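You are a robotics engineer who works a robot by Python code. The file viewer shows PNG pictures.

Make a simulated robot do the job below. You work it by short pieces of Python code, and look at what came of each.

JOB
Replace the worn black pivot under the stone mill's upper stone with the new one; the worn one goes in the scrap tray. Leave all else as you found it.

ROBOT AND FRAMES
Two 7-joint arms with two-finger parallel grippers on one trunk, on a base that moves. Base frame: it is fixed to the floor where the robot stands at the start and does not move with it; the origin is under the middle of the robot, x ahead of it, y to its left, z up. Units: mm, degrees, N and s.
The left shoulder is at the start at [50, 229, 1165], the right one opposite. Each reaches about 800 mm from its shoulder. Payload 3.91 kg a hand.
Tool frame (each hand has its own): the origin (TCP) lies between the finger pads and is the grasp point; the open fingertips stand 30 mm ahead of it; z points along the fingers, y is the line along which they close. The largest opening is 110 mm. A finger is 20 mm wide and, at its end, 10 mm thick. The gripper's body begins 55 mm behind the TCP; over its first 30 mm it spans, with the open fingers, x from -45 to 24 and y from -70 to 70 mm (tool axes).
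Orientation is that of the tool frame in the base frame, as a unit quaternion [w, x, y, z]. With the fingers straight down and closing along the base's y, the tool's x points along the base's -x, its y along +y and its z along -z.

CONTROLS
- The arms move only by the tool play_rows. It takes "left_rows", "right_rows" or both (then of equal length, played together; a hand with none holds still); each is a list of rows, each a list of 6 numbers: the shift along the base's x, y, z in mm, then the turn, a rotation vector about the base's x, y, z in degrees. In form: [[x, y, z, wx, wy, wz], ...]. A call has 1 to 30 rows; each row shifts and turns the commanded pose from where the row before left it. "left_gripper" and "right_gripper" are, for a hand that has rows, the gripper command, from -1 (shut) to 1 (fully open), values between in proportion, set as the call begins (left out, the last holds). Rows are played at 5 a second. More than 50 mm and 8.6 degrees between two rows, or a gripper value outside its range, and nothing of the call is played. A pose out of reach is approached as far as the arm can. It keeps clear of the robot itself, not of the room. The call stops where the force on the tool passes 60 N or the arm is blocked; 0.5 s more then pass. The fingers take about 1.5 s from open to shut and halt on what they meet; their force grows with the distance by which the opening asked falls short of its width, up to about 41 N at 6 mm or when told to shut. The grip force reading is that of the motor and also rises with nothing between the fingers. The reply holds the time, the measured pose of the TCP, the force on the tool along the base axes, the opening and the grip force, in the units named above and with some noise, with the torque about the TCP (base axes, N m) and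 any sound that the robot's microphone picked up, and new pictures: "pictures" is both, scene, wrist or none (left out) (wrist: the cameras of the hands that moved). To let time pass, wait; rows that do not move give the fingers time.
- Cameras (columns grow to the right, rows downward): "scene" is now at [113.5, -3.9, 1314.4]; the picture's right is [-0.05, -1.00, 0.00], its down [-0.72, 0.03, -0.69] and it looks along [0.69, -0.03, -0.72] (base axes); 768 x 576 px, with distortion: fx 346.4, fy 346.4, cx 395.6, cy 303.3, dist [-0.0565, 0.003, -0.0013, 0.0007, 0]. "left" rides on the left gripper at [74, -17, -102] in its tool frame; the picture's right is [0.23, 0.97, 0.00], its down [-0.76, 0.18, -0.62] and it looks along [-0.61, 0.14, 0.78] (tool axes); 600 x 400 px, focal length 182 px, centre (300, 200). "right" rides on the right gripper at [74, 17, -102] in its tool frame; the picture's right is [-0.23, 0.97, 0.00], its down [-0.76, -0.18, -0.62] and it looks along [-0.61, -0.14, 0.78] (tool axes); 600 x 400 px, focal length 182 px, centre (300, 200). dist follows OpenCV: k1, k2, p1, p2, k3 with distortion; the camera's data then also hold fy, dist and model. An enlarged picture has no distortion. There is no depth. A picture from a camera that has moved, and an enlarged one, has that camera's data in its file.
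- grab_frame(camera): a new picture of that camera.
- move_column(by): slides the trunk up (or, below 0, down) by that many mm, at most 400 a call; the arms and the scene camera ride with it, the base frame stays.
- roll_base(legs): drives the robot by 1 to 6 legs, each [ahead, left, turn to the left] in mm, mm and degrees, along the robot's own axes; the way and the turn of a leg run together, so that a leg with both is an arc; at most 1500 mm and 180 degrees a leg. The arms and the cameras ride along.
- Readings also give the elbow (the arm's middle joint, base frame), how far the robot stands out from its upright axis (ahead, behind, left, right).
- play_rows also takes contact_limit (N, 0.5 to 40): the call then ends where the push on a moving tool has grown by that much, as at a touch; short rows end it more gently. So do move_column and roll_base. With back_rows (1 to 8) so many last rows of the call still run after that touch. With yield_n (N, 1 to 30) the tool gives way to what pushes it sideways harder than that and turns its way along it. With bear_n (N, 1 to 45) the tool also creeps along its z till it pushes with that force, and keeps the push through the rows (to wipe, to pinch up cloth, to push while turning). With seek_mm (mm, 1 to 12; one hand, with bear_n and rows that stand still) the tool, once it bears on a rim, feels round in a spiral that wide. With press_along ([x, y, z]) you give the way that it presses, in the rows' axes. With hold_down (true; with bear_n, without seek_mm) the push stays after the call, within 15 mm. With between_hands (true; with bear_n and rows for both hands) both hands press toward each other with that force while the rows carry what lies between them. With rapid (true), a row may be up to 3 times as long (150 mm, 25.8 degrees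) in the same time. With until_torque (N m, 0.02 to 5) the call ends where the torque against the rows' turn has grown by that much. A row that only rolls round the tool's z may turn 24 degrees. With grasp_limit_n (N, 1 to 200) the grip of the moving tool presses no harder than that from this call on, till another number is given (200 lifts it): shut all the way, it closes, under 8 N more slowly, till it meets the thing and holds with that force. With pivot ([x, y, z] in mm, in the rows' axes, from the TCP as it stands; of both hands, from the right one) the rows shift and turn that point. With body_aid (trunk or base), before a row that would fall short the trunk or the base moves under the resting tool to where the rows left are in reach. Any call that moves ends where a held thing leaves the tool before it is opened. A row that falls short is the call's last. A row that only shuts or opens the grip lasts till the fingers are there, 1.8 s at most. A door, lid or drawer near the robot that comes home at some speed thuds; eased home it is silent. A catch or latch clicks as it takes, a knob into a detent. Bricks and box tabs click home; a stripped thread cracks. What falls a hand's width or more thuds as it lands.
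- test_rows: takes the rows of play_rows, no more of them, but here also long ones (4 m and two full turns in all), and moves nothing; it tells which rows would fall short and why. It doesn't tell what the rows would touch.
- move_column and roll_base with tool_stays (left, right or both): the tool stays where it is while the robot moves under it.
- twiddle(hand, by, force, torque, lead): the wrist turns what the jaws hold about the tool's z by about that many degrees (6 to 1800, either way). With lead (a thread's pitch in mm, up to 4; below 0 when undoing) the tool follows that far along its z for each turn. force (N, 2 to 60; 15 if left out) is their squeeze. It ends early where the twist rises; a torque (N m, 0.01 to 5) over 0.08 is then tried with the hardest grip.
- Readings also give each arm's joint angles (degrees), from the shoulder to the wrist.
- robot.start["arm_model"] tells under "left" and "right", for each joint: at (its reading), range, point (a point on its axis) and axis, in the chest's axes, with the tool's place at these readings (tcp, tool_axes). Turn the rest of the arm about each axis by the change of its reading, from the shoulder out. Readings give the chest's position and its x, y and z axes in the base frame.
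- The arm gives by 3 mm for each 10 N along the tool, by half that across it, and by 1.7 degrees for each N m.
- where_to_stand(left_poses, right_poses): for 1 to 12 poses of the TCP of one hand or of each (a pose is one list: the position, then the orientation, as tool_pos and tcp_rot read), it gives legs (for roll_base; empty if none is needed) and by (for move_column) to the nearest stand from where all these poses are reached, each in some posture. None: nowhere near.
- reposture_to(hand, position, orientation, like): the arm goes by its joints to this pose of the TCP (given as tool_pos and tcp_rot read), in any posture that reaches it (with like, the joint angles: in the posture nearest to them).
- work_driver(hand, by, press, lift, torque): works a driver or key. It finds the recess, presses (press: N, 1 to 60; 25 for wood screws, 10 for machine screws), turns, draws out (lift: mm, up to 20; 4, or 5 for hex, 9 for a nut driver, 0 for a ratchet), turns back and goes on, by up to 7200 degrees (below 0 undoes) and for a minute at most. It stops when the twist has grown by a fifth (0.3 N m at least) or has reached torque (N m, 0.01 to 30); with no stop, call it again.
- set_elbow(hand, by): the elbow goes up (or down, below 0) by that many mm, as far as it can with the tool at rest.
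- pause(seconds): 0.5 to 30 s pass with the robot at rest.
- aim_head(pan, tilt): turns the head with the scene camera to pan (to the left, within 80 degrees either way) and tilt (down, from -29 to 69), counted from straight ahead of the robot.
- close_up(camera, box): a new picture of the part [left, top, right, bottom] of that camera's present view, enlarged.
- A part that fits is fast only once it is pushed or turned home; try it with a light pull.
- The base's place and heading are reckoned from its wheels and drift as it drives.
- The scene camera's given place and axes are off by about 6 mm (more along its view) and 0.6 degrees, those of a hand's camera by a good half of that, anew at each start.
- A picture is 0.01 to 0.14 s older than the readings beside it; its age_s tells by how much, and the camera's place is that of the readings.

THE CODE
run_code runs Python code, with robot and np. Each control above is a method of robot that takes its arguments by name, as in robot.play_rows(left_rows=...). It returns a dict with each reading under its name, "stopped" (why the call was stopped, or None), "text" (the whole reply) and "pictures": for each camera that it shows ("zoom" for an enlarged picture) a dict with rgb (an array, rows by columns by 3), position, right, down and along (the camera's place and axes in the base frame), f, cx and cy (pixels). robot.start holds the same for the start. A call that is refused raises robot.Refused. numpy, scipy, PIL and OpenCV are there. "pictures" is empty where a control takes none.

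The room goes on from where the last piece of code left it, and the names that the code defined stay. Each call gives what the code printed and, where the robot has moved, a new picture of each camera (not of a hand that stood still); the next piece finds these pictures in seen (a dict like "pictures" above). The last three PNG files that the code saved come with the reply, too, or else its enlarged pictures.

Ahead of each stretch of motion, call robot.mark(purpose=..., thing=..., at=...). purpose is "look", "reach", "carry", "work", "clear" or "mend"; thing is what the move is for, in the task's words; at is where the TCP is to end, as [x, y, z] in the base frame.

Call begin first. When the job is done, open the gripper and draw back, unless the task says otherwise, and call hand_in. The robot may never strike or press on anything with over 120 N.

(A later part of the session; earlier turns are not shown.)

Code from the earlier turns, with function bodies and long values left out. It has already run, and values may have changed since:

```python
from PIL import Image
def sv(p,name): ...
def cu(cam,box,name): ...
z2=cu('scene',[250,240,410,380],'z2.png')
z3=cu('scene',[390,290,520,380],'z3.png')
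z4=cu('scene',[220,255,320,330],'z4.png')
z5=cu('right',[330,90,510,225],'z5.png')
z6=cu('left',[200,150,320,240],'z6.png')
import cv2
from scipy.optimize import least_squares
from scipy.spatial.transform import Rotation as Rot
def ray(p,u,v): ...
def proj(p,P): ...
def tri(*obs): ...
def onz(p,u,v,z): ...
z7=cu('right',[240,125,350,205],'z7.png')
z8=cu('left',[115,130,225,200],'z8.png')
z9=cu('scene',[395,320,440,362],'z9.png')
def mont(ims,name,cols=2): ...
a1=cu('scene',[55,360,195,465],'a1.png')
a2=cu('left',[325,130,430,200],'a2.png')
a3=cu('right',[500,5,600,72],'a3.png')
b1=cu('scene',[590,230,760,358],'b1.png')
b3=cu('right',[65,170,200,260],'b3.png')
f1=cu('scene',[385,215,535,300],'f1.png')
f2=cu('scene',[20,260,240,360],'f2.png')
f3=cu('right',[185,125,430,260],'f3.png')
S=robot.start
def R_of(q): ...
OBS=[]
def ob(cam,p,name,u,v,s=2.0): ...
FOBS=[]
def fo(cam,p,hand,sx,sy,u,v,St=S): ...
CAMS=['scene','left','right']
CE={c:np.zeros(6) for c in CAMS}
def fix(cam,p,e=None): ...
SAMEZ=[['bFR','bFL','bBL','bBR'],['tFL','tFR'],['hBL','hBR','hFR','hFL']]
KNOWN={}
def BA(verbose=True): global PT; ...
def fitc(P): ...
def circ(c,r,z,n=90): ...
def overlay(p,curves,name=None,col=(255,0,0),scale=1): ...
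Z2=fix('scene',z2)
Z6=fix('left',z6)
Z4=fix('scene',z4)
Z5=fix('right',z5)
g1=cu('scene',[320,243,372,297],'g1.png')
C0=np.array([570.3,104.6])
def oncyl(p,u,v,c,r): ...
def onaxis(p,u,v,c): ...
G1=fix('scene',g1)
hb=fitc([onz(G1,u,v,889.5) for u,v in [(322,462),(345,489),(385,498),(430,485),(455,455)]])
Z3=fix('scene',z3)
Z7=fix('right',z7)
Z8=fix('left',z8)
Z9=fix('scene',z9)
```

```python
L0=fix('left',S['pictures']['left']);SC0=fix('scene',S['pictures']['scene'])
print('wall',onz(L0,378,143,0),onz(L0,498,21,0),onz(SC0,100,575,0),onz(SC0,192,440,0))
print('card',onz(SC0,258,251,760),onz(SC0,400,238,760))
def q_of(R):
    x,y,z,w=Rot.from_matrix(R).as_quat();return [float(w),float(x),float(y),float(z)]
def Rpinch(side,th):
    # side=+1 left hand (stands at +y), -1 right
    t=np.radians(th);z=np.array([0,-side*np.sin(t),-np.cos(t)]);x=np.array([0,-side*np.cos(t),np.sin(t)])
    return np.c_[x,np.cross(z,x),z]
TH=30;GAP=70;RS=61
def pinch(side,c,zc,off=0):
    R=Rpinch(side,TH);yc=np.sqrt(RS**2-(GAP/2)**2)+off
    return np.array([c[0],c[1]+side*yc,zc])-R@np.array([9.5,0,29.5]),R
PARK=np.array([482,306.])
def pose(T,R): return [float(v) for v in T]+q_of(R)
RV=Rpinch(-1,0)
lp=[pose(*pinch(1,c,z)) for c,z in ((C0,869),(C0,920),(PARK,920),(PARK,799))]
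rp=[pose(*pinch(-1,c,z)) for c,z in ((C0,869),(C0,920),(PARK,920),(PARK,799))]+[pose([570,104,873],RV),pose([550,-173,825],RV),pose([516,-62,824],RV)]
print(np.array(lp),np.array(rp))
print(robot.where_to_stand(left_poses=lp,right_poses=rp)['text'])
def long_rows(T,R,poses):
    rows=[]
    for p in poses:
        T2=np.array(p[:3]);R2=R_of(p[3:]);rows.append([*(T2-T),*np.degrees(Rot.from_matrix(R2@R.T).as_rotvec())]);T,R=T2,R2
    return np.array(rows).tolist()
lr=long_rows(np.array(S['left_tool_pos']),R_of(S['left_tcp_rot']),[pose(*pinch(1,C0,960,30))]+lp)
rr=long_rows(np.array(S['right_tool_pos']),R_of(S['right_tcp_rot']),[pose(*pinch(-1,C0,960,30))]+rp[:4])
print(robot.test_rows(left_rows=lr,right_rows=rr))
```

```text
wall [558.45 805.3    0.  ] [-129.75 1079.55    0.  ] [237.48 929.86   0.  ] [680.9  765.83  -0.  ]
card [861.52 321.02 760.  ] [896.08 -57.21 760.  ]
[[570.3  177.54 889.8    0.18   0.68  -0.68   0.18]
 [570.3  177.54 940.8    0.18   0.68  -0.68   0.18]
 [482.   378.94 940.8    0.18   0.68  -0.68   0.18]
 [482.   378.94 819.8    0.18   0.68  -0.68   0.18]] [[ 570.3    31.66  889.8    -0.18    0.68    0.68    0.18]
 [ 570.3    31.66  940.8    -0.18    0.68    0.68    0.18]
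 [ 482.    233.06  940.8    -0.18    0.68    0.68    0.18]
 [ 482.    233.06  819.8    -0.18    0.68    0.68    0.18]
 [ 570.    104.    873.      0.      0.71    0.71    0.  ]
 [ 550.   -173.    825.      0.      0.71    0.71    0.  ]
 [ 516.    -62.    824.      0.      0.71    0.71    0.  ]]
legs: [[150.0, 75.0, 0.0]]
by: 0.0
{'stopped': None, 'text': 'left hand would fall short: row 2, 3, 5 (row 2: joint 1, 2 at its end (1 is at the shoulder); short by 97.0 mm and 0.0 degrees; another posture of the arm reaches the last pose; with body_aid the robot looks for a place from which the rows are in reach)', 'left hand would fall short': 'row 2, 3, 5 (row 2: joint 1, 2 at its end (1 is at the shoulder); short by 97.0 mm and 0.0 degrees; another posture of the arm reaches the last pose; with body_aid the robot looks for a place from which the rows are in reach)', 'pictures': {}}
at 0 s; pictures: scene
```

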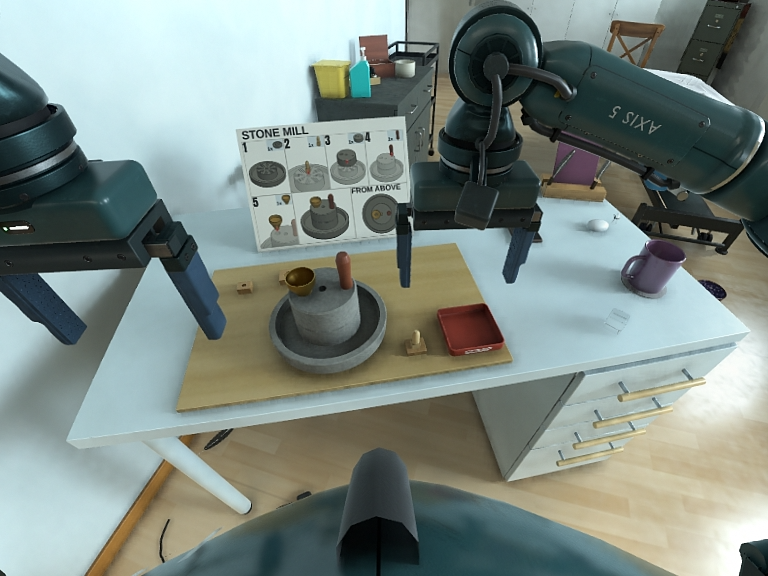

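```python
AM=S['arm_model']
def fk(h,q,chest=np.array([0.3,0,1164.5]),CA=np.eye(3),allp=False):
    m=AM[h];R=np.eye(3);t=np.zeros(3);pts=[]
    for i in range(7):
        a=np.array(m['axis'][i]);a=a/np.linalg.norm(a);p=np.array(m['point'][i])
        pts.append(chest+CA@(R@p+t))
        Ri=Rot.from_rotvec(a*np.radians(q[i]-m['at'][i])).as_matrix()
        t=R@(p-Ri@p)+t;R=R@Ri
    T=chest+CA@(R@np.array(m['tcp'])+t);RR=CA@R@np.array(m['tool_axes']).T
    return (T,RR,np.array(pts)) if allp else (T,RR)
def ik(h,T,R,q0,chest,w=0.02):
    rg=np.array(AM[h]['range']);q0=np.clip(q0,rg[:,0]+.1,rg[:,1]-.1)
    def f(q):
        t,r=fk(h,q,chest);return np.r_[t-T,5*np.degrees(Rot.from_matrix(r@R.T).as_rotvec()),w*(q-q0)]
    s=least_squares(f,q0,bounds=(rg[:,0],rg[:,1]));return s.x,np.linalg.norm(s.fun[:6])
for chest in ([0,0,1164.5],[0,0,1065],[100,100,1164.5],[110,110,1100],[150,75,1164.5]):
    chest=np.array(chest,float);print('chest',chest)
    for h,P,q in (('left',lp,[60,40,60,80,60,70,0]),('right',rp,[70,30,-70,80,-80,80,-10])):
        q=np.array(q,float)
        for p in P:
            q,e=ik(h,np.array(p[:3]),R_of(p[3:]),q,chest);print(' ',h,np.round(p[:3]),np.round(q),round(e,1),np.round(fk(h,q,chest,allp=True)[2][3]))
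```

```text
chest [   0.     0.  1164.5]
  left [570. 178. 890.] [109. -19. 147. 100. 108.  66. 172.] 150.4 [ 337.  141. 1244.]
  left [570. 178. 941.] [115. -19. 147. 104. 104.  68. 172.] 160.9 [ 326.  140. 1277.]
  left [482. 379. 941.] [102.  -7. 116.  97.  90.  94. 172.] 96.2 [ 355.  209. 1220.]
  left [482. 379. 820.] [ 99.   4. 138.  89.  90.  71. 172.] 84.5 [ 357.  263. 1197.]
  right [570.  32. 890.] [ 71.   9. -75.  56. -90.  68. -50.] 0.0 [ 344. -260. 1068.]
  right [570.  32. 941.] [ 75.  11. -74.  60. -88.  73. -46.] 0.0 [ 349. -267. 1091.]
  right [482. 233. 941.] [ 76. -16. -79.  50. -96.  66. -28.] 0.0 [ 335. -124. 1099.]
  right [482. 233. 820.] [ 65. -21. -83.  34. -97.  56. -41.] 0.0 [ 305.  -97. 1047.]
  right [570. 104. 873.] [ 79. -23. -90.  18. -98.  80. -48.] 14.4 [ 322.  -89. 1111.]
  right [ 550. -173.  825.] [ 75.  28. -93.  69. -99.  76. -47.] 0.0 [ 323. -356. 1089.]
  right [516. -62. 824.] [  74.   16.  -94.   72. -102.   78.  -33.] 0.0 [ 341. -297. 1081.]
chest [   0.    0. 1065.]
  left [570. 178. 890.] [ 69.  34. -54.  70. -89.  91. -59.] 0.0 [303. 389. 982.]
  left [570. 178. 941.] [ 74.  33. -53.  70. -87.  95. -56.] 0.0 [ 311.  387. 1005.]
  left [482. 379. 941.] [ 66.  63. -46.  78. -76. 102. -73.] 0.0 [ 197.  498. 1014.]
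  left [482. 379. 820.] [ 52.  62. -49.  77. -78.  88. -82.] 0.0 [182. 497. 979.]
  right [570.  32. 890.] [ 79.  11. -72.  61. -87.  77. -44.] 0.0 [ 354. -268. 1014.]
  right [570.  32. 941.] [ 84.  10. -70.  60. -85.  81. -42.] 0.0 [ 357. -266. 1040.]
  right [482. 233. 941.] [ 87. -16. -74.  51. -90.  73. -25.] 0.0 [ 342. -123. 1054.]
  right [482. 233. 820.] [ 75. -16. -81.  49. -95.  63. -30.] 0.0 [ 332. -123.  991.]
  right [570. 104. 873.] [ 90. -23. -90.  19. -90.  89. -48.] 7.9 [ 327.  -89. 1064.]
  right [ 550. -173.  825.] [ 86.  31. -92.  76. -92.  85. -45.] 0.0 [ 325. -371. 1043.]
  right [516. -62. 824.] [ 85.  19. -93.  79. -93.  85. -30.] 0.0 [ 349. -310. 1040.]
chest [ 100.   100.  1164.5]
  left [570. 178. 890.] [  51.   33.  -55.   96. -102.   79.  -41.] 0.0 [ 364.  485. 1003.]
  left [570. 178. 941.] [ 55.  33. -53.  99. -99.  84. -37.] 0.0 [ 376.  487. 1022.]
  left [482. 379. 941.] [ 42.  75. -47. 114. -76.  75. -59.] 0.0 [ 222.  625. 1105.]
  left [482. 379. 820.] [ 32.  69. -54. 105. -84.  62. -68.] 0.0 [ 227.  612. 1063.]
  right [570.  32. 890.] [ 63.  37. -74.  96. -93.  67. -38.] 0.0 [ 384. -300. 1053.]
  right [570.  32. 941.] [ 68.  38. -71.  98. -90.  72. -35.] 0.0 [ 391. -303. 1074.]
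  right [482. 233. 941.] [  69.    9.  -78.   98. -107.   71.   -5.] 0.0 [ 440. -156. 1057.]
  right [482. 233. 820.] [  58.    8.  -86.   89. -116.   59.  -11.] 0.0 [ 414. -154. 1003.]
  right [570. 104. 873.] [  74.   11.  -87.   81. -105.   87.  -21.] 0.0 [ 447. -170. 1083.]
  right [ 550. -173.  825.] [  69.   54.  -89.   98. -105.   76.  -44.] 0.0 [ 335. -368. 1093.]
  right [516. -62. 824.] [  68.   42.  -90.  105. -110.   80.  -25.] 0.0 [ 376. -321. 1072.]
chest [ 110.  110. 1100.]
  left [570. 178. 890.] [ 56.  33. -53. 101. -99.  85. -33.] 0.0 [390. 494. 960.]
  left [570. 178. 941.] [ 62.  32. -51. 102. -95.  90. -30.] 0.0 [404. 491. 982.]
  left [482. 379. 941.] [ 49.  76. -43. 118. -71.  82. -52.] 0.0 [ 235.  637. 1055.]
  left [482. 379. 820.] [ 37.  74. -51. 114. -81.  67. -61.] 0.0 [ 230.  633. 1027.]
  right [570.  32. 890.] [ 68.  40. -70. 102. -89.  74. -34.] 0.0 [ 394. -304. 1013.]
  right [570.  32. 941.] [ 73.  40. -67. 102. -85.  78. -31.] 0.0 [ 402. -302. 1035.]
  right [482. 233. 941.] [  76.   10.  -75.  103. -101.   75.   -0.] 0.0 [ 461. -152. 1030.]
  right [482. 233. 820.] [  65.   11.  -84.   99. -112.   64.   -5.] 0.0 [ 439. -159.  970.]
  right [570. 104. 873.] [ 81.  14. -85.  88. -99.  93. -17.] 0.0 [ 462. -176. 1052.]
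  right [ 550. -173.  825.] [  75.   59.  -86.  105. -100.   83.  -44.] 0.0 [ 331. -375. 1055.]
  right [516. -62. 824.] [  74.   46.  -87.  113. -103.   86.  -23.] 0.0 [ 380. -329. 1039.]
chest [ 150.    75.  1164.5]
  left [570. 178. 890.] [111. -23. 147. 116. 103.  78. 172.] 116.0 [ 477.  193. 1250.]
  left [570. 178. 941.] [119. -23. 147. 122.  98.  79. 172.] 125.4 [ 462.  193. 1290.]
  left [482. 379. 941.] [102. -23. 114. 122.  88.  98. 172.] 10.8 [ 488.  200. 1216.]
  left [482. 379. 820.] [ 94. -15. 130. 112.  98.  82. 172.] 0.0 [ 504.  239. 1171.]
  right [570.  32. 890.] [ 62.  38. -76. 107. -99.  66. -27.] 0.0 [ 429. -329. 1048.]
  right [570.  32. 941.] [ 67.  38. -73. 109. -95.  70. -24.] 0.0 [ 437. -331. 1069.]
  right [482. 233. 941.] [  68.    4.  -80.  103. -113.   72.    5.] 0.0 [ 488. -157. 1049.]
  right [482. 233. 820.] [  57.    5.  -89.   94. -122.   60.   -1.] 0.0 [ 460. -162.  995.]
  right [570. 104. 873.] [  73.   10.  -88.   89. -107.   89.  -11.] 0.0 [ 496. -187. 1076.]
  right [ 550. -173.  825.] [  68.   57.  -91.  110. -109.   76.  -34.] 0.0 [ 373. -402. 1094.]
  right [516. -62. 824.] [  67.   41.  -92.  115. -114.   82.  -14.] 0.0 [ 425. -344. 1066.]
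at 0 s; pictures: none, as the robot has not moved
```

```python
for n,(u,v) in dict(plug=(311,108),cable1=(360,82),cable2=(385,85),leg=(343,113),wheel=(293,45),wheel2=(215,22),drawers=(192,82)).items(): print(n,onz(L0,u,v,0),onz(L0,u,v,80))
w=cu('left',[160,0,420,150],'w.png')
```

```text
plug [449.46 292.48   0.  ] [434.45 284.82  80.  ]
cable1 [254.44 531.1    0.  ] [252.01 508.05  80.  ]
cable2 [235.4  678.27   0.  ] [234.19 645.73  80.  ]
leg [431.57 496.72   0.  ] [417.72 475.89  80.  ]
wheel [182.53 123.24   0.  ] [184.74 126.5   80.  ]
wheel2 [ 184.51 -267.45    0.  ] [ 186.59 -239.     80.  ]
drawers [ 472.64 -411.41    0.  ] [ 456.14 -373.68   80.  ]
at 0 s; pictures: w.png
```

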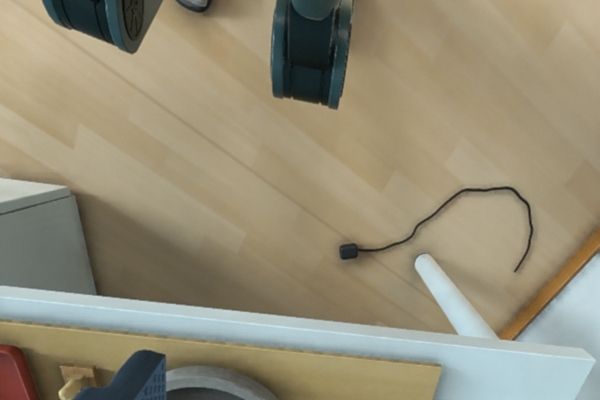

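```python
robot.mark(purpose='reach',thing="the stone mill's upper stone",at=[487,0,1079])
r=robot.roll_base(legs=[[80,90,0]])
print(r['text']);ST=r
```

```text
t: 1.7
left_tool_pos: [375.8, 282.9, 1133.8]
left_tcp_rot: [0.0, 0.0, 1.0, 0.0]
left_wrist_force: [-0.4, 0.3, 0.4]
left_wrist_torque: [0.0, 0.06, 0.02]
left_finger_gap: 109.9
left_gripper_force: 0.1
left_joint angles: [-15.5, 136.4, 42.7, 129.6, -43.7, 75.5, -122.3]
left_elbow: [208.5, 520.1, 1386.7]
right_tool_pos: [487.1, 3.1, 1077.8]
right_tcp_rot: [0.0, 0.0, 1.0, -0.001]
right_wrist_force: [0.5, 0.2, -1.2]
right_wrist_torque: [0.01, 0.0, -0.01]
right_finger_gap: 109.9
right_gripper_force: 0.1
right_joint angles: [92.3, 29.8, -73.7, 106.6, -82.9, 106.1, -101.9]
right_elbow: [409.1, -275.8, 1179.1]
trunk travel left (down, up): [-385.0, 118.0]
robot x, y, heading: [78.6, 90.6, -0.0]
stands out: [452.0, 295.0, 505.0, 430.0]
chest position: [79.4, 92.2, 1165.4]
chest axes: [[1.0, 0.0005, -0.0002], [-0.0005, 1.0, -0.0002], [0.0002, 0.0002, 1.0]]
head pan, tilt: [-2.7, 46.3]
at 2 s; pictures: scene, right, left
```

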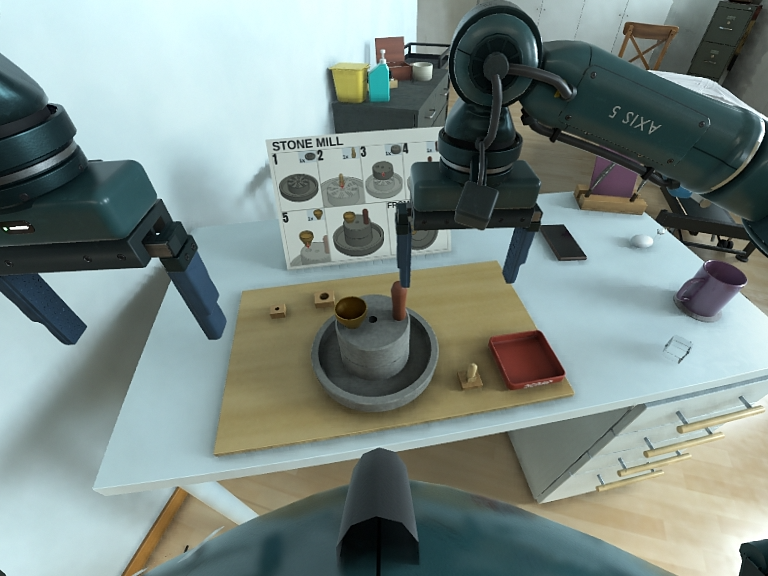

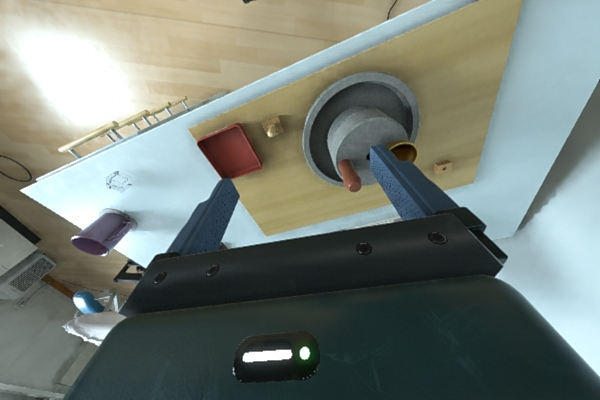

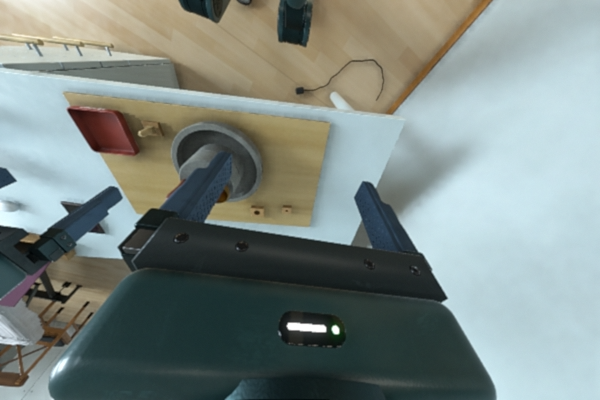

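```python
def cuat(cam,P,half,name=None,base=None):
    base=base or robot.grab_frame(camera=cam)['pictures'][cam]
    u,v=proj(fix(cam,base),P)[0];H,W=base['rgb'].shape[:2];hv=half*H/W
    box=[max(0,u-half),max(0,v-hv),min(W,u+half),min(H,v+hv)]
    p=robot.close_up(camera=cam,box=[int(round(b)) for b in box])['pictures']['zoom']
    if name: sv(p,name)
    return p
k1=cuat('scene',[570,104,885],58,'k1.png')
k2=cuat('right',[570,104,880],70,'k2.png')
k3=cuat('scene',[516,-62,800],25);k4=cuat('right',[516,-62,800],25);k5=cuat('left',[516,-62,800],25)
mont([k3['rgb'],k4['rgb'],k5['rgb']],'k3.png',2)
for c,p in (('scene',k1),('right',k2)): print(proj(fix(c,p),[PT['ch'],[576.3,61,960]]))
for c,p in (('scene',k3),('right',k4),('left',k5)): print(proj(fix(c,p),[PT[n] for n in ('ntip','hFL','hFR','hBR','hBL')]))
```

```text
[[383.5  276.24]
 [559.09  46.07]]
[[309.84 209.67]
 [241.9  343.14]]
[[415.35 180.71]
 [269.3  493.57]
 [536.97 447.9 ]
 [456.18 237.48]
 [197.73 278.29]]
[[283.02 254.55]
 [369.87  34.35]
 [173.35 116.2 ]
 [257.24 297.85]
 [445.69 225.1 ]]
[[216.73 241.21]
 [428.2   93.44]
 [234.01  73.39]
 [301.17 240.15]
 [486.03 259.49]]
at 2 s; pictures: k1.png, k2.png, k3.png
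```

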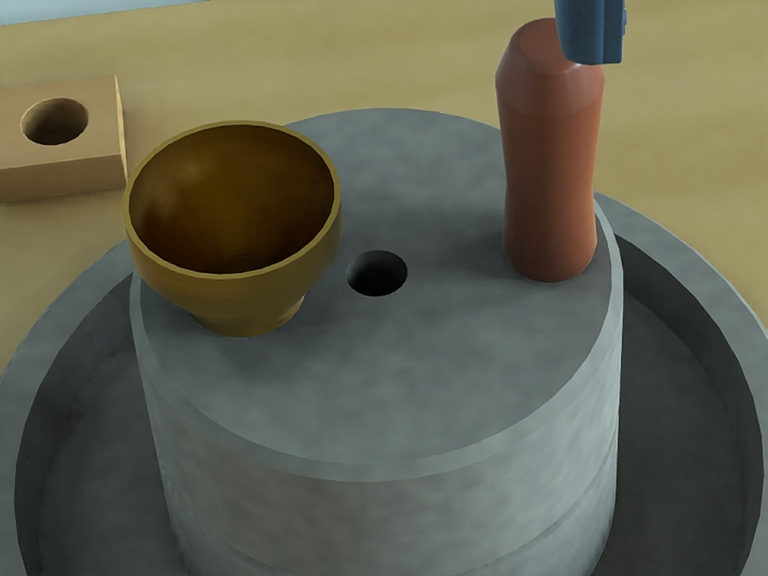

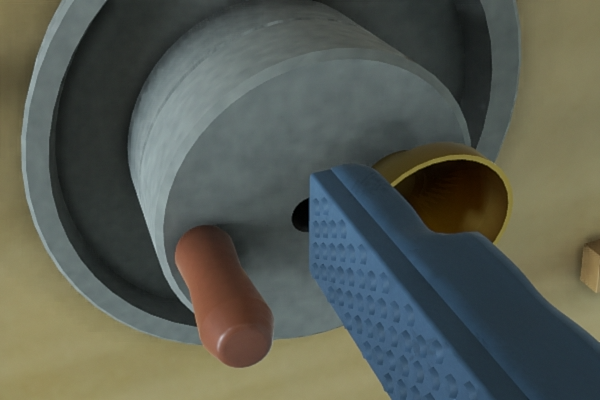

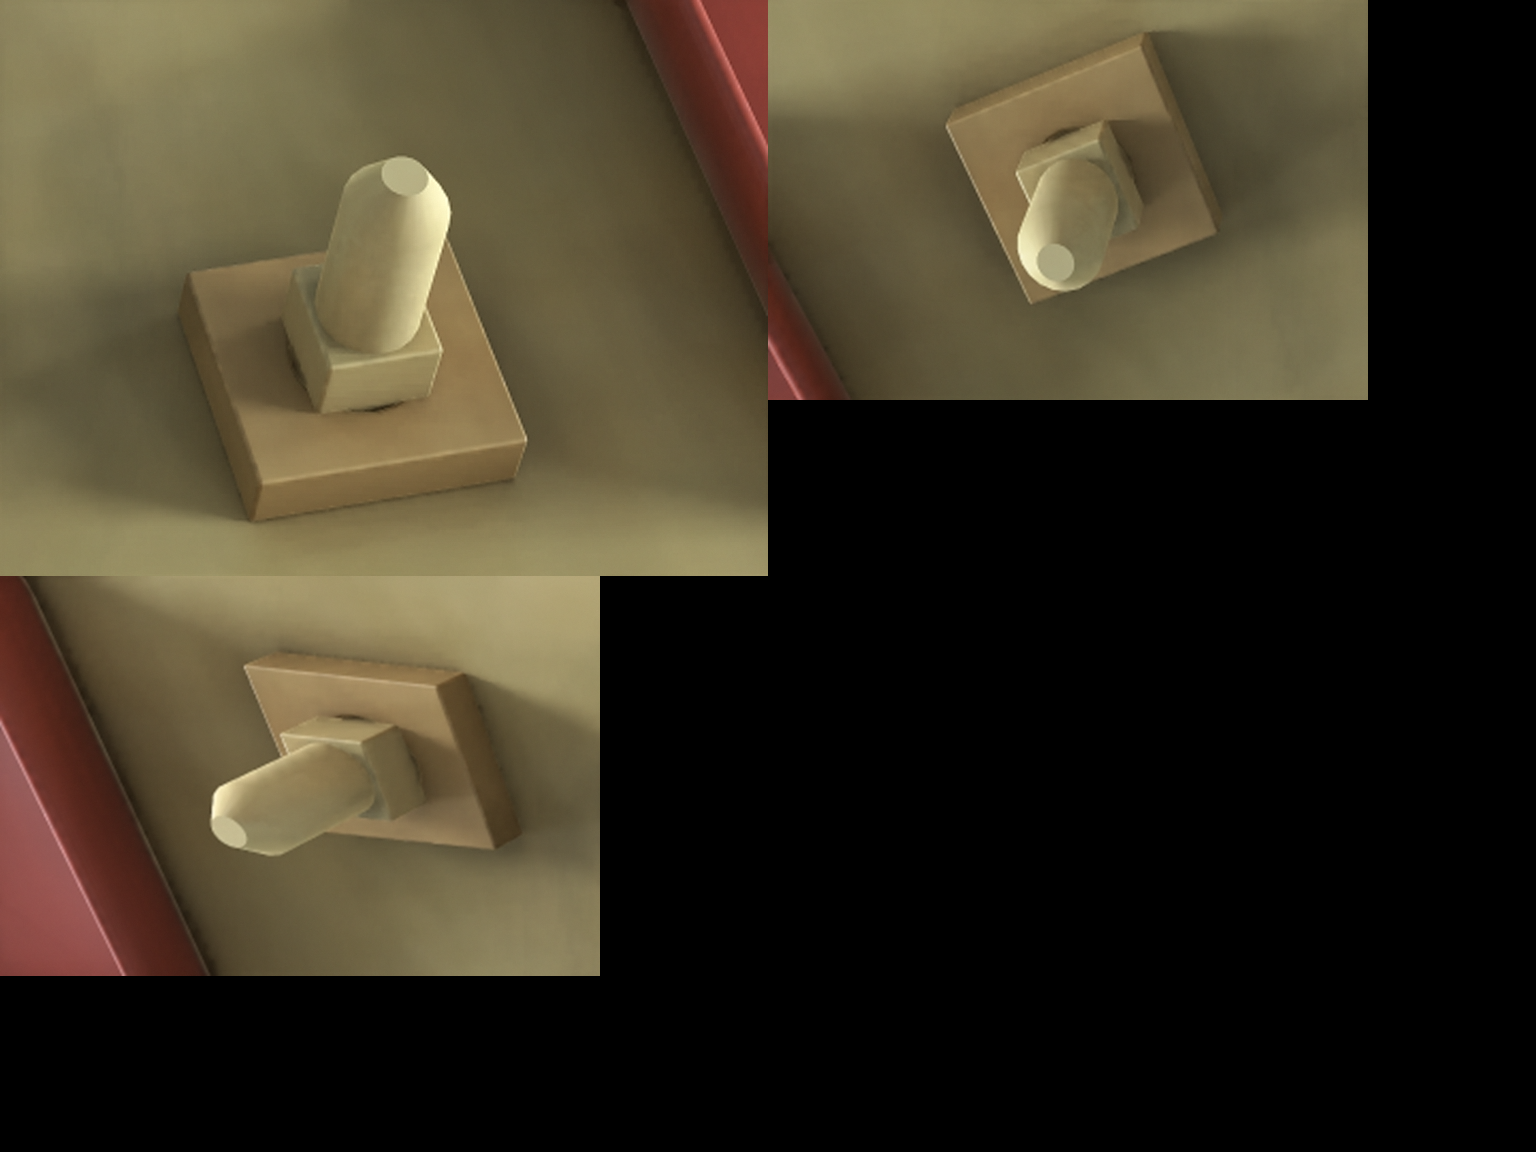

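```python
N_OLD=len(OBS)
for o in [('scene',k1,'ch',377,273),('scene',k3,'ntip',405,176,3),('scene',k3,'hFL',262,484,3),('scene',k3,'hFR',527,440,3),('scene',k3,'hBL',190,272,3),
 ('right',k4,'ntip',1055.5-768,262.5,3),('right',k4,'hFL',1143-768,44,3),('right',k4,'hFR',946-768,125,3),('right',k4,'hBR',1031-768,304,3),('right',k4,'hBL',1217-768,233,3),
 ('left',k5,'ntip',229,831.5-576,3),('left',k5,'hFL',437,687-576,3),('left',k5,'hFR',244,666-576,3),('left',k5,'hBL',495,849-576,3),
 ('right',k2,'htop',243,345),('scene',k1,'htop',550,45,4),('right',k2,'ch',309,214,3)]: ob(*o)
def vkey(c,p): return (c,)+tuple(np.round(np.array(p['position'])/1,1))
def BA2(verbose=True,show=None):
    global PT,VO
    names=sorted({o[2] for o in OBS});views=sorted({vkey(o[0],o[1]) for o in OBS});nv=len(views)
    X0=[]
    for n in names:
        L=[(fix(o[0],o[1]),o[3],o[4]) for o in OBS if o[2]==n]
        X0.append(tri(*L)[0] if len(L)>1 else onz(*L[0],770))
    k0=24+3*nv
    def res(x,sh=False):
        E={c:x[6*i:6*i+6] for i,c in enumerate(CAMS)};g=x[18:21];dr=x[21:24];V=dict(zip(views,x[24:k0].reshape(-1,3)));P=dict(zip(names,x[k0:].reshape(-1,3)))
        Rd=Rot.from_euler('z',dr[2],degrees=True).as_matrix();r=[];cache={}
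        for i,(c,p,n,u,v,s) in enumerate(OBS):
            if id(p) not in cache: cache[id(p)]=fix(c,p,E[c])
            q=cache[id(p)];X=P[n] if i>=N_OLD else Rd@P[n]+[dr[0],dr[1],0]
            d=proj(q,X-V[vkey(c,p)])[0]-[u,v];sg=np.hypot(s*0.6,0.25/np.linalg.norm(X-q['position'])*p['f']);r+=list(d/sg)
            if sh and np.linalg.norm(d/sg)>2: print(c,n,d,d/sg)
        for c,p,T,R,sx,sy,u,v in FOBS:
            X=T+R@np.array([sx*(10+g[0]),sy*(55+g[1]),30+g[2]]);q=fix(c,p,E[c]);d=proj(q,X)[0]-[u,v]
            r+=list(d/((1.0 if c=='scene' else 0.6)/np.linalg.norm(X-q['position'])*p['f']))
        r+=list(E['scene']/[4,4,7,.45,.45,.45])+list(E['left']/[2.2,2.2,4,.27,.27,.27])+list(E['right']/[2.2,2.2,4,.27,.27,.27])+list(g/[1,1,1.5])+list(dr/[2,2,.2])+list(x[24:k0]/0.7)
        for G in SAMEZ:
            zs=np.array([P[n][2] for n in G if n in P]);r+=list((zs-zs.mean())/0.3)
        return np.array(r)
    sol=least_squares(res,np.r_[np.concatenate([CE[c] for c in CAMS]),np.zeros(k0-18),np.ravel(X0)],max_nfev=8)
    x=sol.x;C=np.sqrt(np.diag(np.linalg.inv(sol.jac.T@sol.jac)))
    for i,c in enumerate(CAMS): CE[c]=x[6*i:6*i+6]
    PT=dict(zip(names,x[k0:].reshape(-1,3)));VO=dict(zip(views,x[24:k0].reshape(-1,3)))
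    res(x,True);print('cost',2*sol.cost,len(sol.fun)-len(x));print(CE,x[18:24])
    for i,n in enumerate(names):
        if show is None or n in show: print(n,PT[n],C[k0+3*i:k0+3+3*i])
BA2()
CH=np.array(ST['chest position'])
C0=PT['ch'][:2].copy()
for h,s,q in (('left',1,[51,33,-55,96,-102,79,-41]),('right',-1,[63,37,-74,96,-93,67,-38])):
    for c,z,o in ((C0,960,45),(C0,869,0),(PARK,799,0)):
        T,R=pinch(s,c,z,o);qq,e=ik(h,T,R,np.array(q,float),CH);print(h,T,np.round(qq),round(e,1))
g=robot.grab_frame(camera='left');print(g.keys(),g['text'])
```

```text
cost 36.63890270394958 92
{'scene': array([-1.03, -4.33, -1.03,  0.14,  0.28,  0.39]), 'left': array([ 0.44, -3.85, -5.34,  0.18, -0.23, -0.04]), 'right': array([-0.17, -0.23,  5.33,  0.28,  0.18,  0.32])} [-0.51  0.49 -0.73 -1.5  -0.27 -0.06]
bBL [778.41 409.41 769.84] [3.76 2.52 3.01]
bBR [ 854.64 -200.06  769.8 ] [3.89 2.34 3.01]
bFL [406.79 364.77 769.75] [1.73 1.73 2.99]
bFR [ 481.37 -246.27  769.82] [1.65 1.96 3.  ]
ch [572.61 105.63 888.44] [1.65 0.68 2.32]
hBL [532.24 -41.56 780.26] [1.45 0.95 2.55]
hBR [536.79 -78.33 780.25] [1.49 1.09 2.56]
hFL [499.09 -45.15 780.21] [1.33 0.94 2.54]
hFR [503.73 -82.08 780.33] [1.35 1.07 2.55]
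htop [579.43  62.54 957.47] [2.32 0.72 2.91]
ntip [518.02 -61.5  823.62] [1.34 0.96 2.4 ]
sh [702.5  311.33 786.13] [2.78 1.62 3.06]
tFL [359.39 549.59 757.85] [2.24 3.39 3.75]
tFR [ 523.72 -804.98  757.86] [3.16 6.59 3.75]
left [572.61 223.56 980.8 ] [ 59.  38. -49.  94. -93.  89. -43.] 0.0
left [572.61 178.56 889.8 ] [  52.   32.  -55.   90. -101.   79.  -45.] 0.0
left [482.   378.94 819.8 ] [ 31.  65. -49.  99. -85.  67. -70.] 0.0
right [572.61 -12.31 980.8 ] [ 72.  40. -68.  94. -84.  77. -40.] 0.0
right [572.61  32.69 889.8 ] [ 65.  33. -74.  89. -92.  68. -41.] 0.0
right [482.   233.06 819.8 ] [  57.    6.  -83.   83. -114.   60.  -16.] 0.0
dict_keys(['stopped', 'text', 'taken', 'pictures']) taken
at 2 s; pictures: none, as the robot has not moved
```

```python
TL=np.array([555,262,1030.]);RL=Rpinch(1,TH)
ql,e=ik('left',TL,RL,np.array([62,45,-49,94,-90,89,-43.]),CH);print(ql,e)
q0=np.array(ST['left_joint angles'])
for s in np.linspace(0,1,11):
    T,R,P=fk('left',q0+(ql-q0)*s,CH,allp=True);print(np.round(T),R[:,2],np.round(P[3]))
```

```text
[ 63.58  45.2  -47.6   98.6  -84.76  92.75 -41.84] 0.000702112099395431
[ 375.  284. 1136.] [ 0. -0. -1.] [ 206.  525. 1387.]
[ 400.  330. 1155.] [ 0.09 -0.09 -0.99] [ 172.  561. 1358.]
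[ 416.  375. 1162.] [ 0.17 -0.17 -0.97] [ 147.  591. 1319.]
[ 429.  413. 1156.] [ 0.22 -0.26 -0.94] [ 133.  613. 1273.]
[ 441.  438. 1139.] [ 0.25 -0.34 -0.9 ] [ 133.  626. 1224.]
[ 457.  446. 1114.] [ 0.25 -0.42 -0.87] [ 146.  631. 1177.]
[ 478.  437. 1087.] [ 0.23 -0.5  -0.84] [ 172.  627. 1134.]
[ 500.  410. 1063.] [ 0.18 -0.55 -0.82] [ 208.  615. 1101.]
[ 523.  369. 1045.] [ 0.12 -0.57 -0.81] [ 250.  594. 1079.]
[ 542.  318. 1034.] [ 0.05 -0.56 -0.83] [ 296.  566. 1071.]
[ 555.  262. 1030.] [ 0.   -0.5  -0.87] [ 340.  531. 1076.]
at 2 s; pictures: none, as the robot has not moved
```

```python
def brief(r):
    print('t',r.get('t'),'stopped',r['stopped'])
    for h in ('left','right'):
        if h+'_tool_pos' in r: print(' ',h,r[h+'_tool_pos'],r[h+'_tcp_rot'],'F',r[h+'_wrist_force'],'M',r[h+'_wrist_torque'],'gap',r[h+'_finger_gap'],r[h+'_gripper_force'],'q',r[h+'_joint angles'])
    std=set(S.keys())
    for k in r:
        if k not in std: print(' ',k,':',r[k])
robot.mark(purpose='reach',thing="the stone mill's upper stone",at=pinch(1,C0,869)[0].tolist())
r=robot.reposture_to(hand='left',position=TL.tolist(),orientation=q_of(RL),like=ql.tolist())
brief(r);ST=r;print(r['chest position'])
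```

```text
t 5.2 stopped None
  left [555.4, 262.4, 1029.5] [0.183, 0.684, -0.683, 0.183] F [-0.1, -0.5, 0.9] M [0.02, -0.02, 0.03] gap 109.9 0.0 q [63.6, 45.4, -47.7, 98.6, -84.7, 92.7, -41.9]
  right [487.2, 3.2, 1077.8] [0.0, 0.0, 1.0, -0.001] F [0.0, 0.0, -0.2] M [0.0, -0.02, 0.01] gap 109.9 0.1 q [92.3, 29.8, -73.7, 106.6, -82.9, 106.1, -101.9]
[79.6, 92.3, 1165.7]
at 5 s; pictures: scene, left
```

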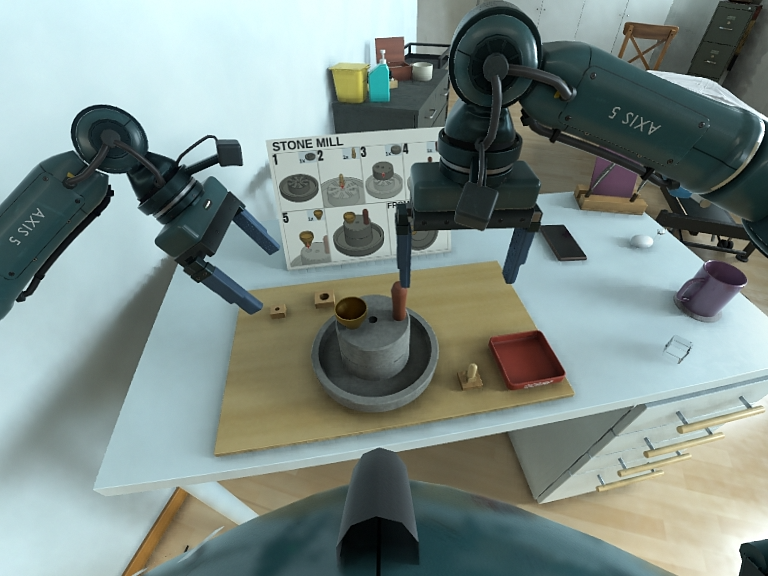

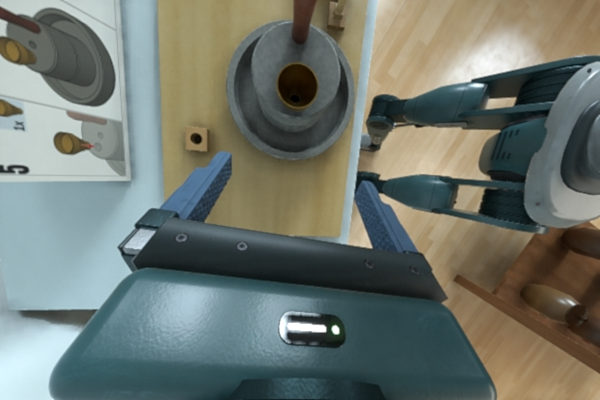

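```python
m1=cu('left',[200,5,395,135],'m1.png')
m2=cu('left',[150,105,255,175],'m2.png')
m3=cuat('scene',[718,262,786],45,'m3.png')
M1=fix('left',m1)
overlay(M1,[circ(C0,58,888.5),circ(C0,61,885.5),circ(C0+[-2.8,33],25.7,921)],'m1.png',scale=2);
print(proj(fix('left',m2),PT['sh']),proj(fix('scene',m3),PT['sh']))
```

```text
[[336.04 488.32]] [[178.61 339.02]]
at 5 s; pictures: m2.png, m3.png, m1.png
```

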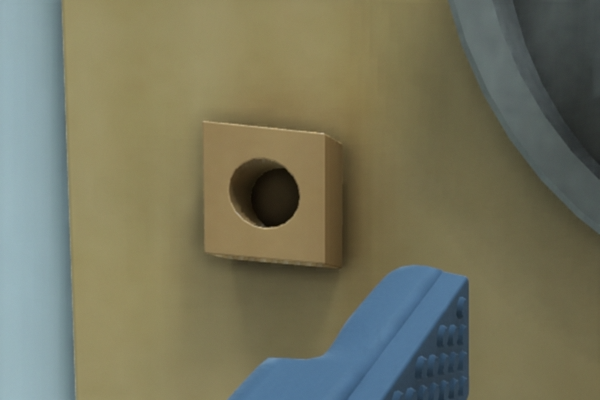

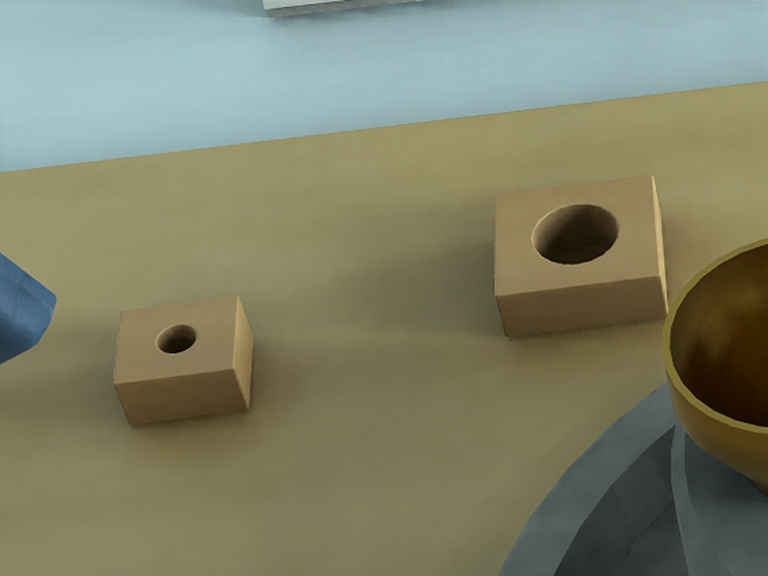

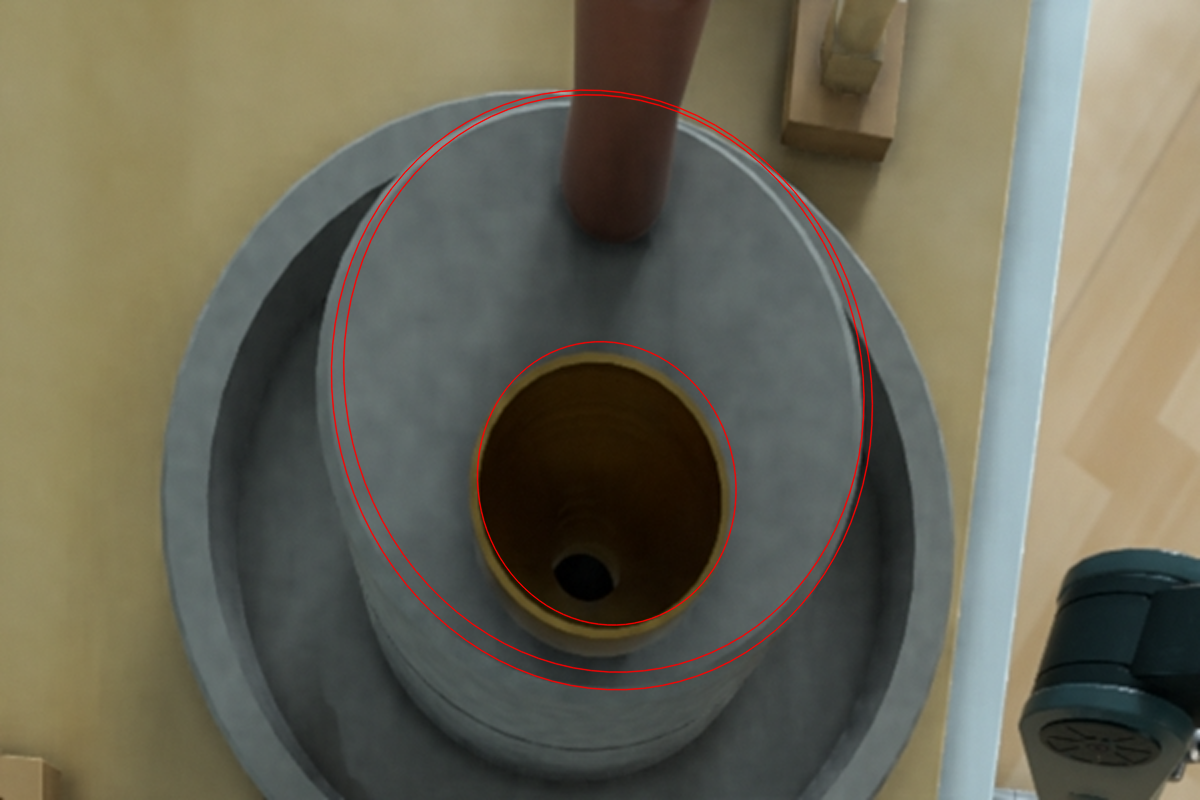

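```python
def circ_ob(cam,p,name,pts,z,s=2,scale=1):
    q=fix(cam,p);c,e=fitc([onz(q,(u+.5)/scale-.5,(v+.5)/scale-.5,z) for u,v in pts]);u,v=proj(q,[c[0],c[1],z])[0];print(name,cam,c,round(e,2));ob(cam,p,name,u,v,s)
circ_ob('left',m1,'fun',[(470,490),(492,403),(545,359),(595,351),(660,372),(712,430),(729,500),(705,585),(660,628),(600,638),(540,617),(490,560)],921,1,2)
circ_ob('scene',k1,'fun',[(124,208),(140,163),(190,128),(240,120),(300,135),(334,165),(341,195),(320,245),(270,274),(220,281),(170,270),(135,243)],921,2)
circ_ob('left',m1,'ch',[(333,380),(350,270),(400,190),(470,130),(550,105),(700,136),(780,200),(835,290),(853,400),(835,520)],888.5,2,2)
for o in [('left',m2,'bh',264,192.5),('scene',m3,'bh',575,234),('scene',m3,'sh',175.5,339),
 ('scene',m3,'gBR',653,176),('scene',m3,'gFR',659,276),('scene',m3,'gFL',496,296),('scene',m3,'gBL',495,196),
 ('left',m2,'gBR',202.5,121),('left',m2,'gFR',325,134),('left',m2,'gFL',325,263),('left',m2,'gBL',204,252),
 ('left',m1,'hBL',786/2,121/2),('left',m1,'hFL',892/2,138/2)]: ob(*o)
SAMEZ.append(['bh','gBR','gFR','gFL','gBL'])
BA2(show=['ch','fun','htop','ntip','bFL','bBL','bh','hFL'])
```

```text
fun left [570.66 140.97  26.  ] 0.65
fun scene [569.4  138.85  26.04] 0.57
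ch left [574.21 107.98  58.18] 0.51
cost 45.30887225829636 111
{'scene': array([-0.09, -4.01, -0.4 ,  0.11,  0.15,  0.4 ]), 'left': array([ 0.03, -4.35, -4.8 ,  0.16, -0.07, -0.01]), 'right': array([-0.38, -0.85,  6.46,  0.25,  0.27,  0.34])} [-0.52  0.43 -0.   -1.23  0.46 -0.13]
bBL [780.38 412.73 766.82] [2.4  1.85 2.16]
bFL [406.81 366.83 766.75] [1.01 1.21 2.15]
bh [737.9  217.3  781.14] [1.47 0.74 2.48]
ch [573.63 106.26 886.27] [0.77 0.57 1.45]
fun [570.26 139.42 919.27] [0.69 0.56 1.37]
hFL [500.19 -45.03 777.24] [0.72 0.83 1.62]
htop [580.44  62.95 955.62] [2.11 0.67 2.66]
ntip [519.14 -61.41 820.88] [0.8  0.83 1.62]
at 5 s; pictures: none, as the robot has not moved
```

```python
from scipy.interpolate import PchipInterpolator
def cur(h): return np.array(ST[h+'_tool_pos'],float),R_of(ST[h+'_tcp_rot'])
def path(T0,R0,wps,n,ease=True):
    # wps: list of (s,T,R), s in (0,1]
    s=[0]+[w[0] for w in wps];Ts=np.array([T0]+[w[1] for w in wps],float)
    rv=np.array([np.zeros(3)]+[Rot.from_matrix(w[2]@R0.T).as_rotvec() for w in wps])
    u=np.linspace(0,1,n+1)
    if ease: u=0.35*u+0.65*(3*u**2-2*u**3)
    Tt=PchipInterpolator(s,Ts)(u);Rt=[Rot.from_rotvec(v).as_matrix()@R0 for v in PchipInterpolator(s,rv)(u)]
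    rows=np.array([[*(Tt[i+1]-Tt[i]),*np.degrees(Rot.from_matrix(Rt[i+1]@Rt[i].T).as_rotvec())] for i in range(n)])
    return rows,Tt,Rt
def lim(rows): return np.linalg.norm(rows[:,:3],axis=1).max().round(1),np.linalg.norm(rows[:,3:],axis=1).max().round(1)
def play(**k):
    global ST
    for h in ('left_rows','right_rows'):
        if h in k: k[h]=np.asarray(k[h],float).tolist()
    r=robot.play_rows(**k);brief(r);ST={**ST,**r};return r
def gcmd(mm): return mm/55-1
C0=PT['ch'][:2].copy();ZC=866
lw=[(0.55,*pinch(1,C0,930,38)),(1,*pinch(1,C0,ZC,6))]
T1,R1=pinch(-1,C0-[8,0],965,55)
rw=[(0.68,T1,R1),(1,*pinch(-1,C0,ZC,6))]
lr,LT,_=path(*cur('left'),lw,28);rr,RT,_=path(*cur('right'),rw,28)
print(lim(lr),lim(rr));t=robot.test_rows(left_rows=lr.tolist(),right_rows=rr.tolist());print(t['text'])
if 'would fall short' not in t['text'] and lim(rr)[1]<8.5:
    robot.mark(purpose='reach',thing="the stone mill's upper stone",at=pinch(-1,C0,ZC)[0].tolist())
    play(left_rows=lr,right_rows=rr,left_gripper=gcmd(GAP),right_gripper=gcmd(GAP))
```

```text
(np.float64(7.7), np.float64(0.0)) (np.float64(13.5), np.float64(7.5))
every row is in reach
t 11.1 stopped None
  left [573.4, 184.9, 887.4] [0.183, 0.684, -0.683, 0.183] F [0.2, 0.0, 0.1] M [-0.01, 0.02, 0.02] gap 70.1 0.0 q [53.6, 33.8, -57.4, 90.0, -98.8, 77.6, -45.6]
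  right [573.4, 26.9, 887.2] [-0.181, 0.682, 0.684, 0.183] F [-0.2, 1.1, 0.3] M [0.02, 0.01, 0.03] gap 70.1 0.0 q [71.9, 35.0, -84.8, 89.4, -85.5, 60.8, -41.6]
  left joints allow a turn about the tool's z of : [120.0, -220.0]
  right joints allow a turn about the tool's z of : [210.0, -130.0]
at 11 s; pictures: scene, right, left
```

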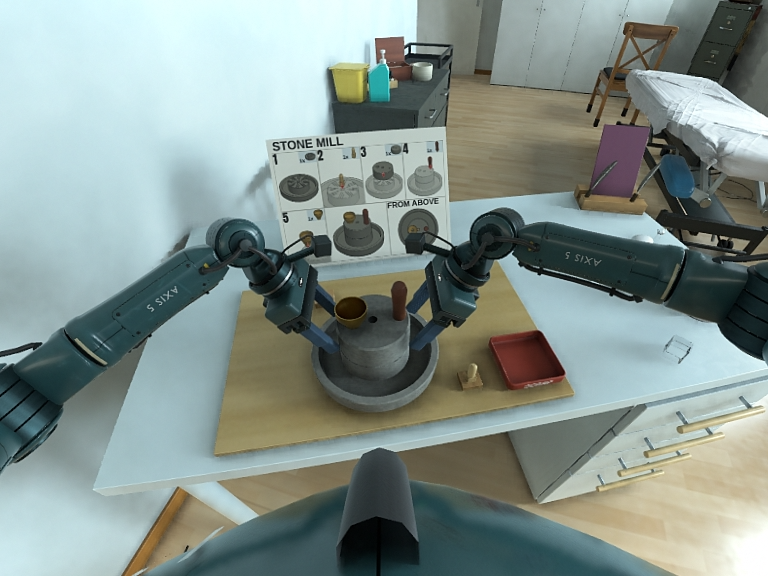

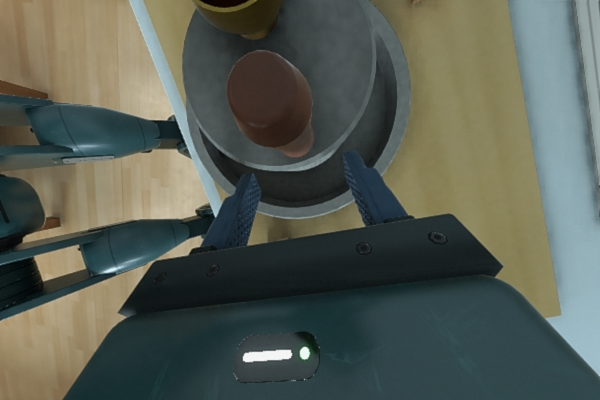

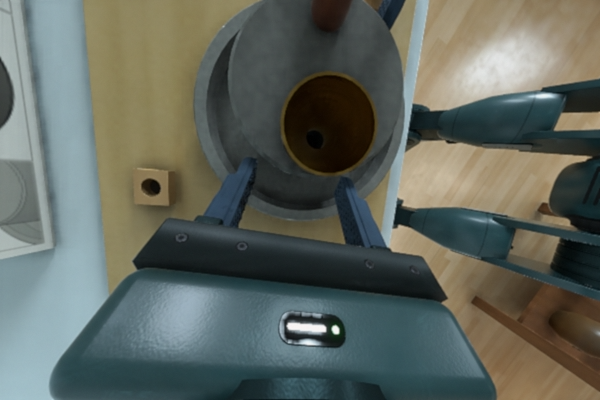

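```python
n1=cu('right',[150,0,450,200],'n1.png');n2=cu('left',[160,0,460,200],'n2.png');n3=cuat('scene',[573,106,875],80,'n3.png')
a=overlay(fix('right',n1),[circ(C0,58.3,886.3),circ(C0,61.3,883.3),[PT['htop']]],scale=2)
b=overlay(fix('left',n2),[circ(C0,58.3,886.3),circ(C0,61.3,883.3),circ(PT['fun'],26,PT['fun'][2])],scale=2)
Image.fromarray(a).save('n1.png');Image.fromarray(b).save('n2.png')
```

```text
at 11 s; pictures: n3.png, n1.png, n2.png
```

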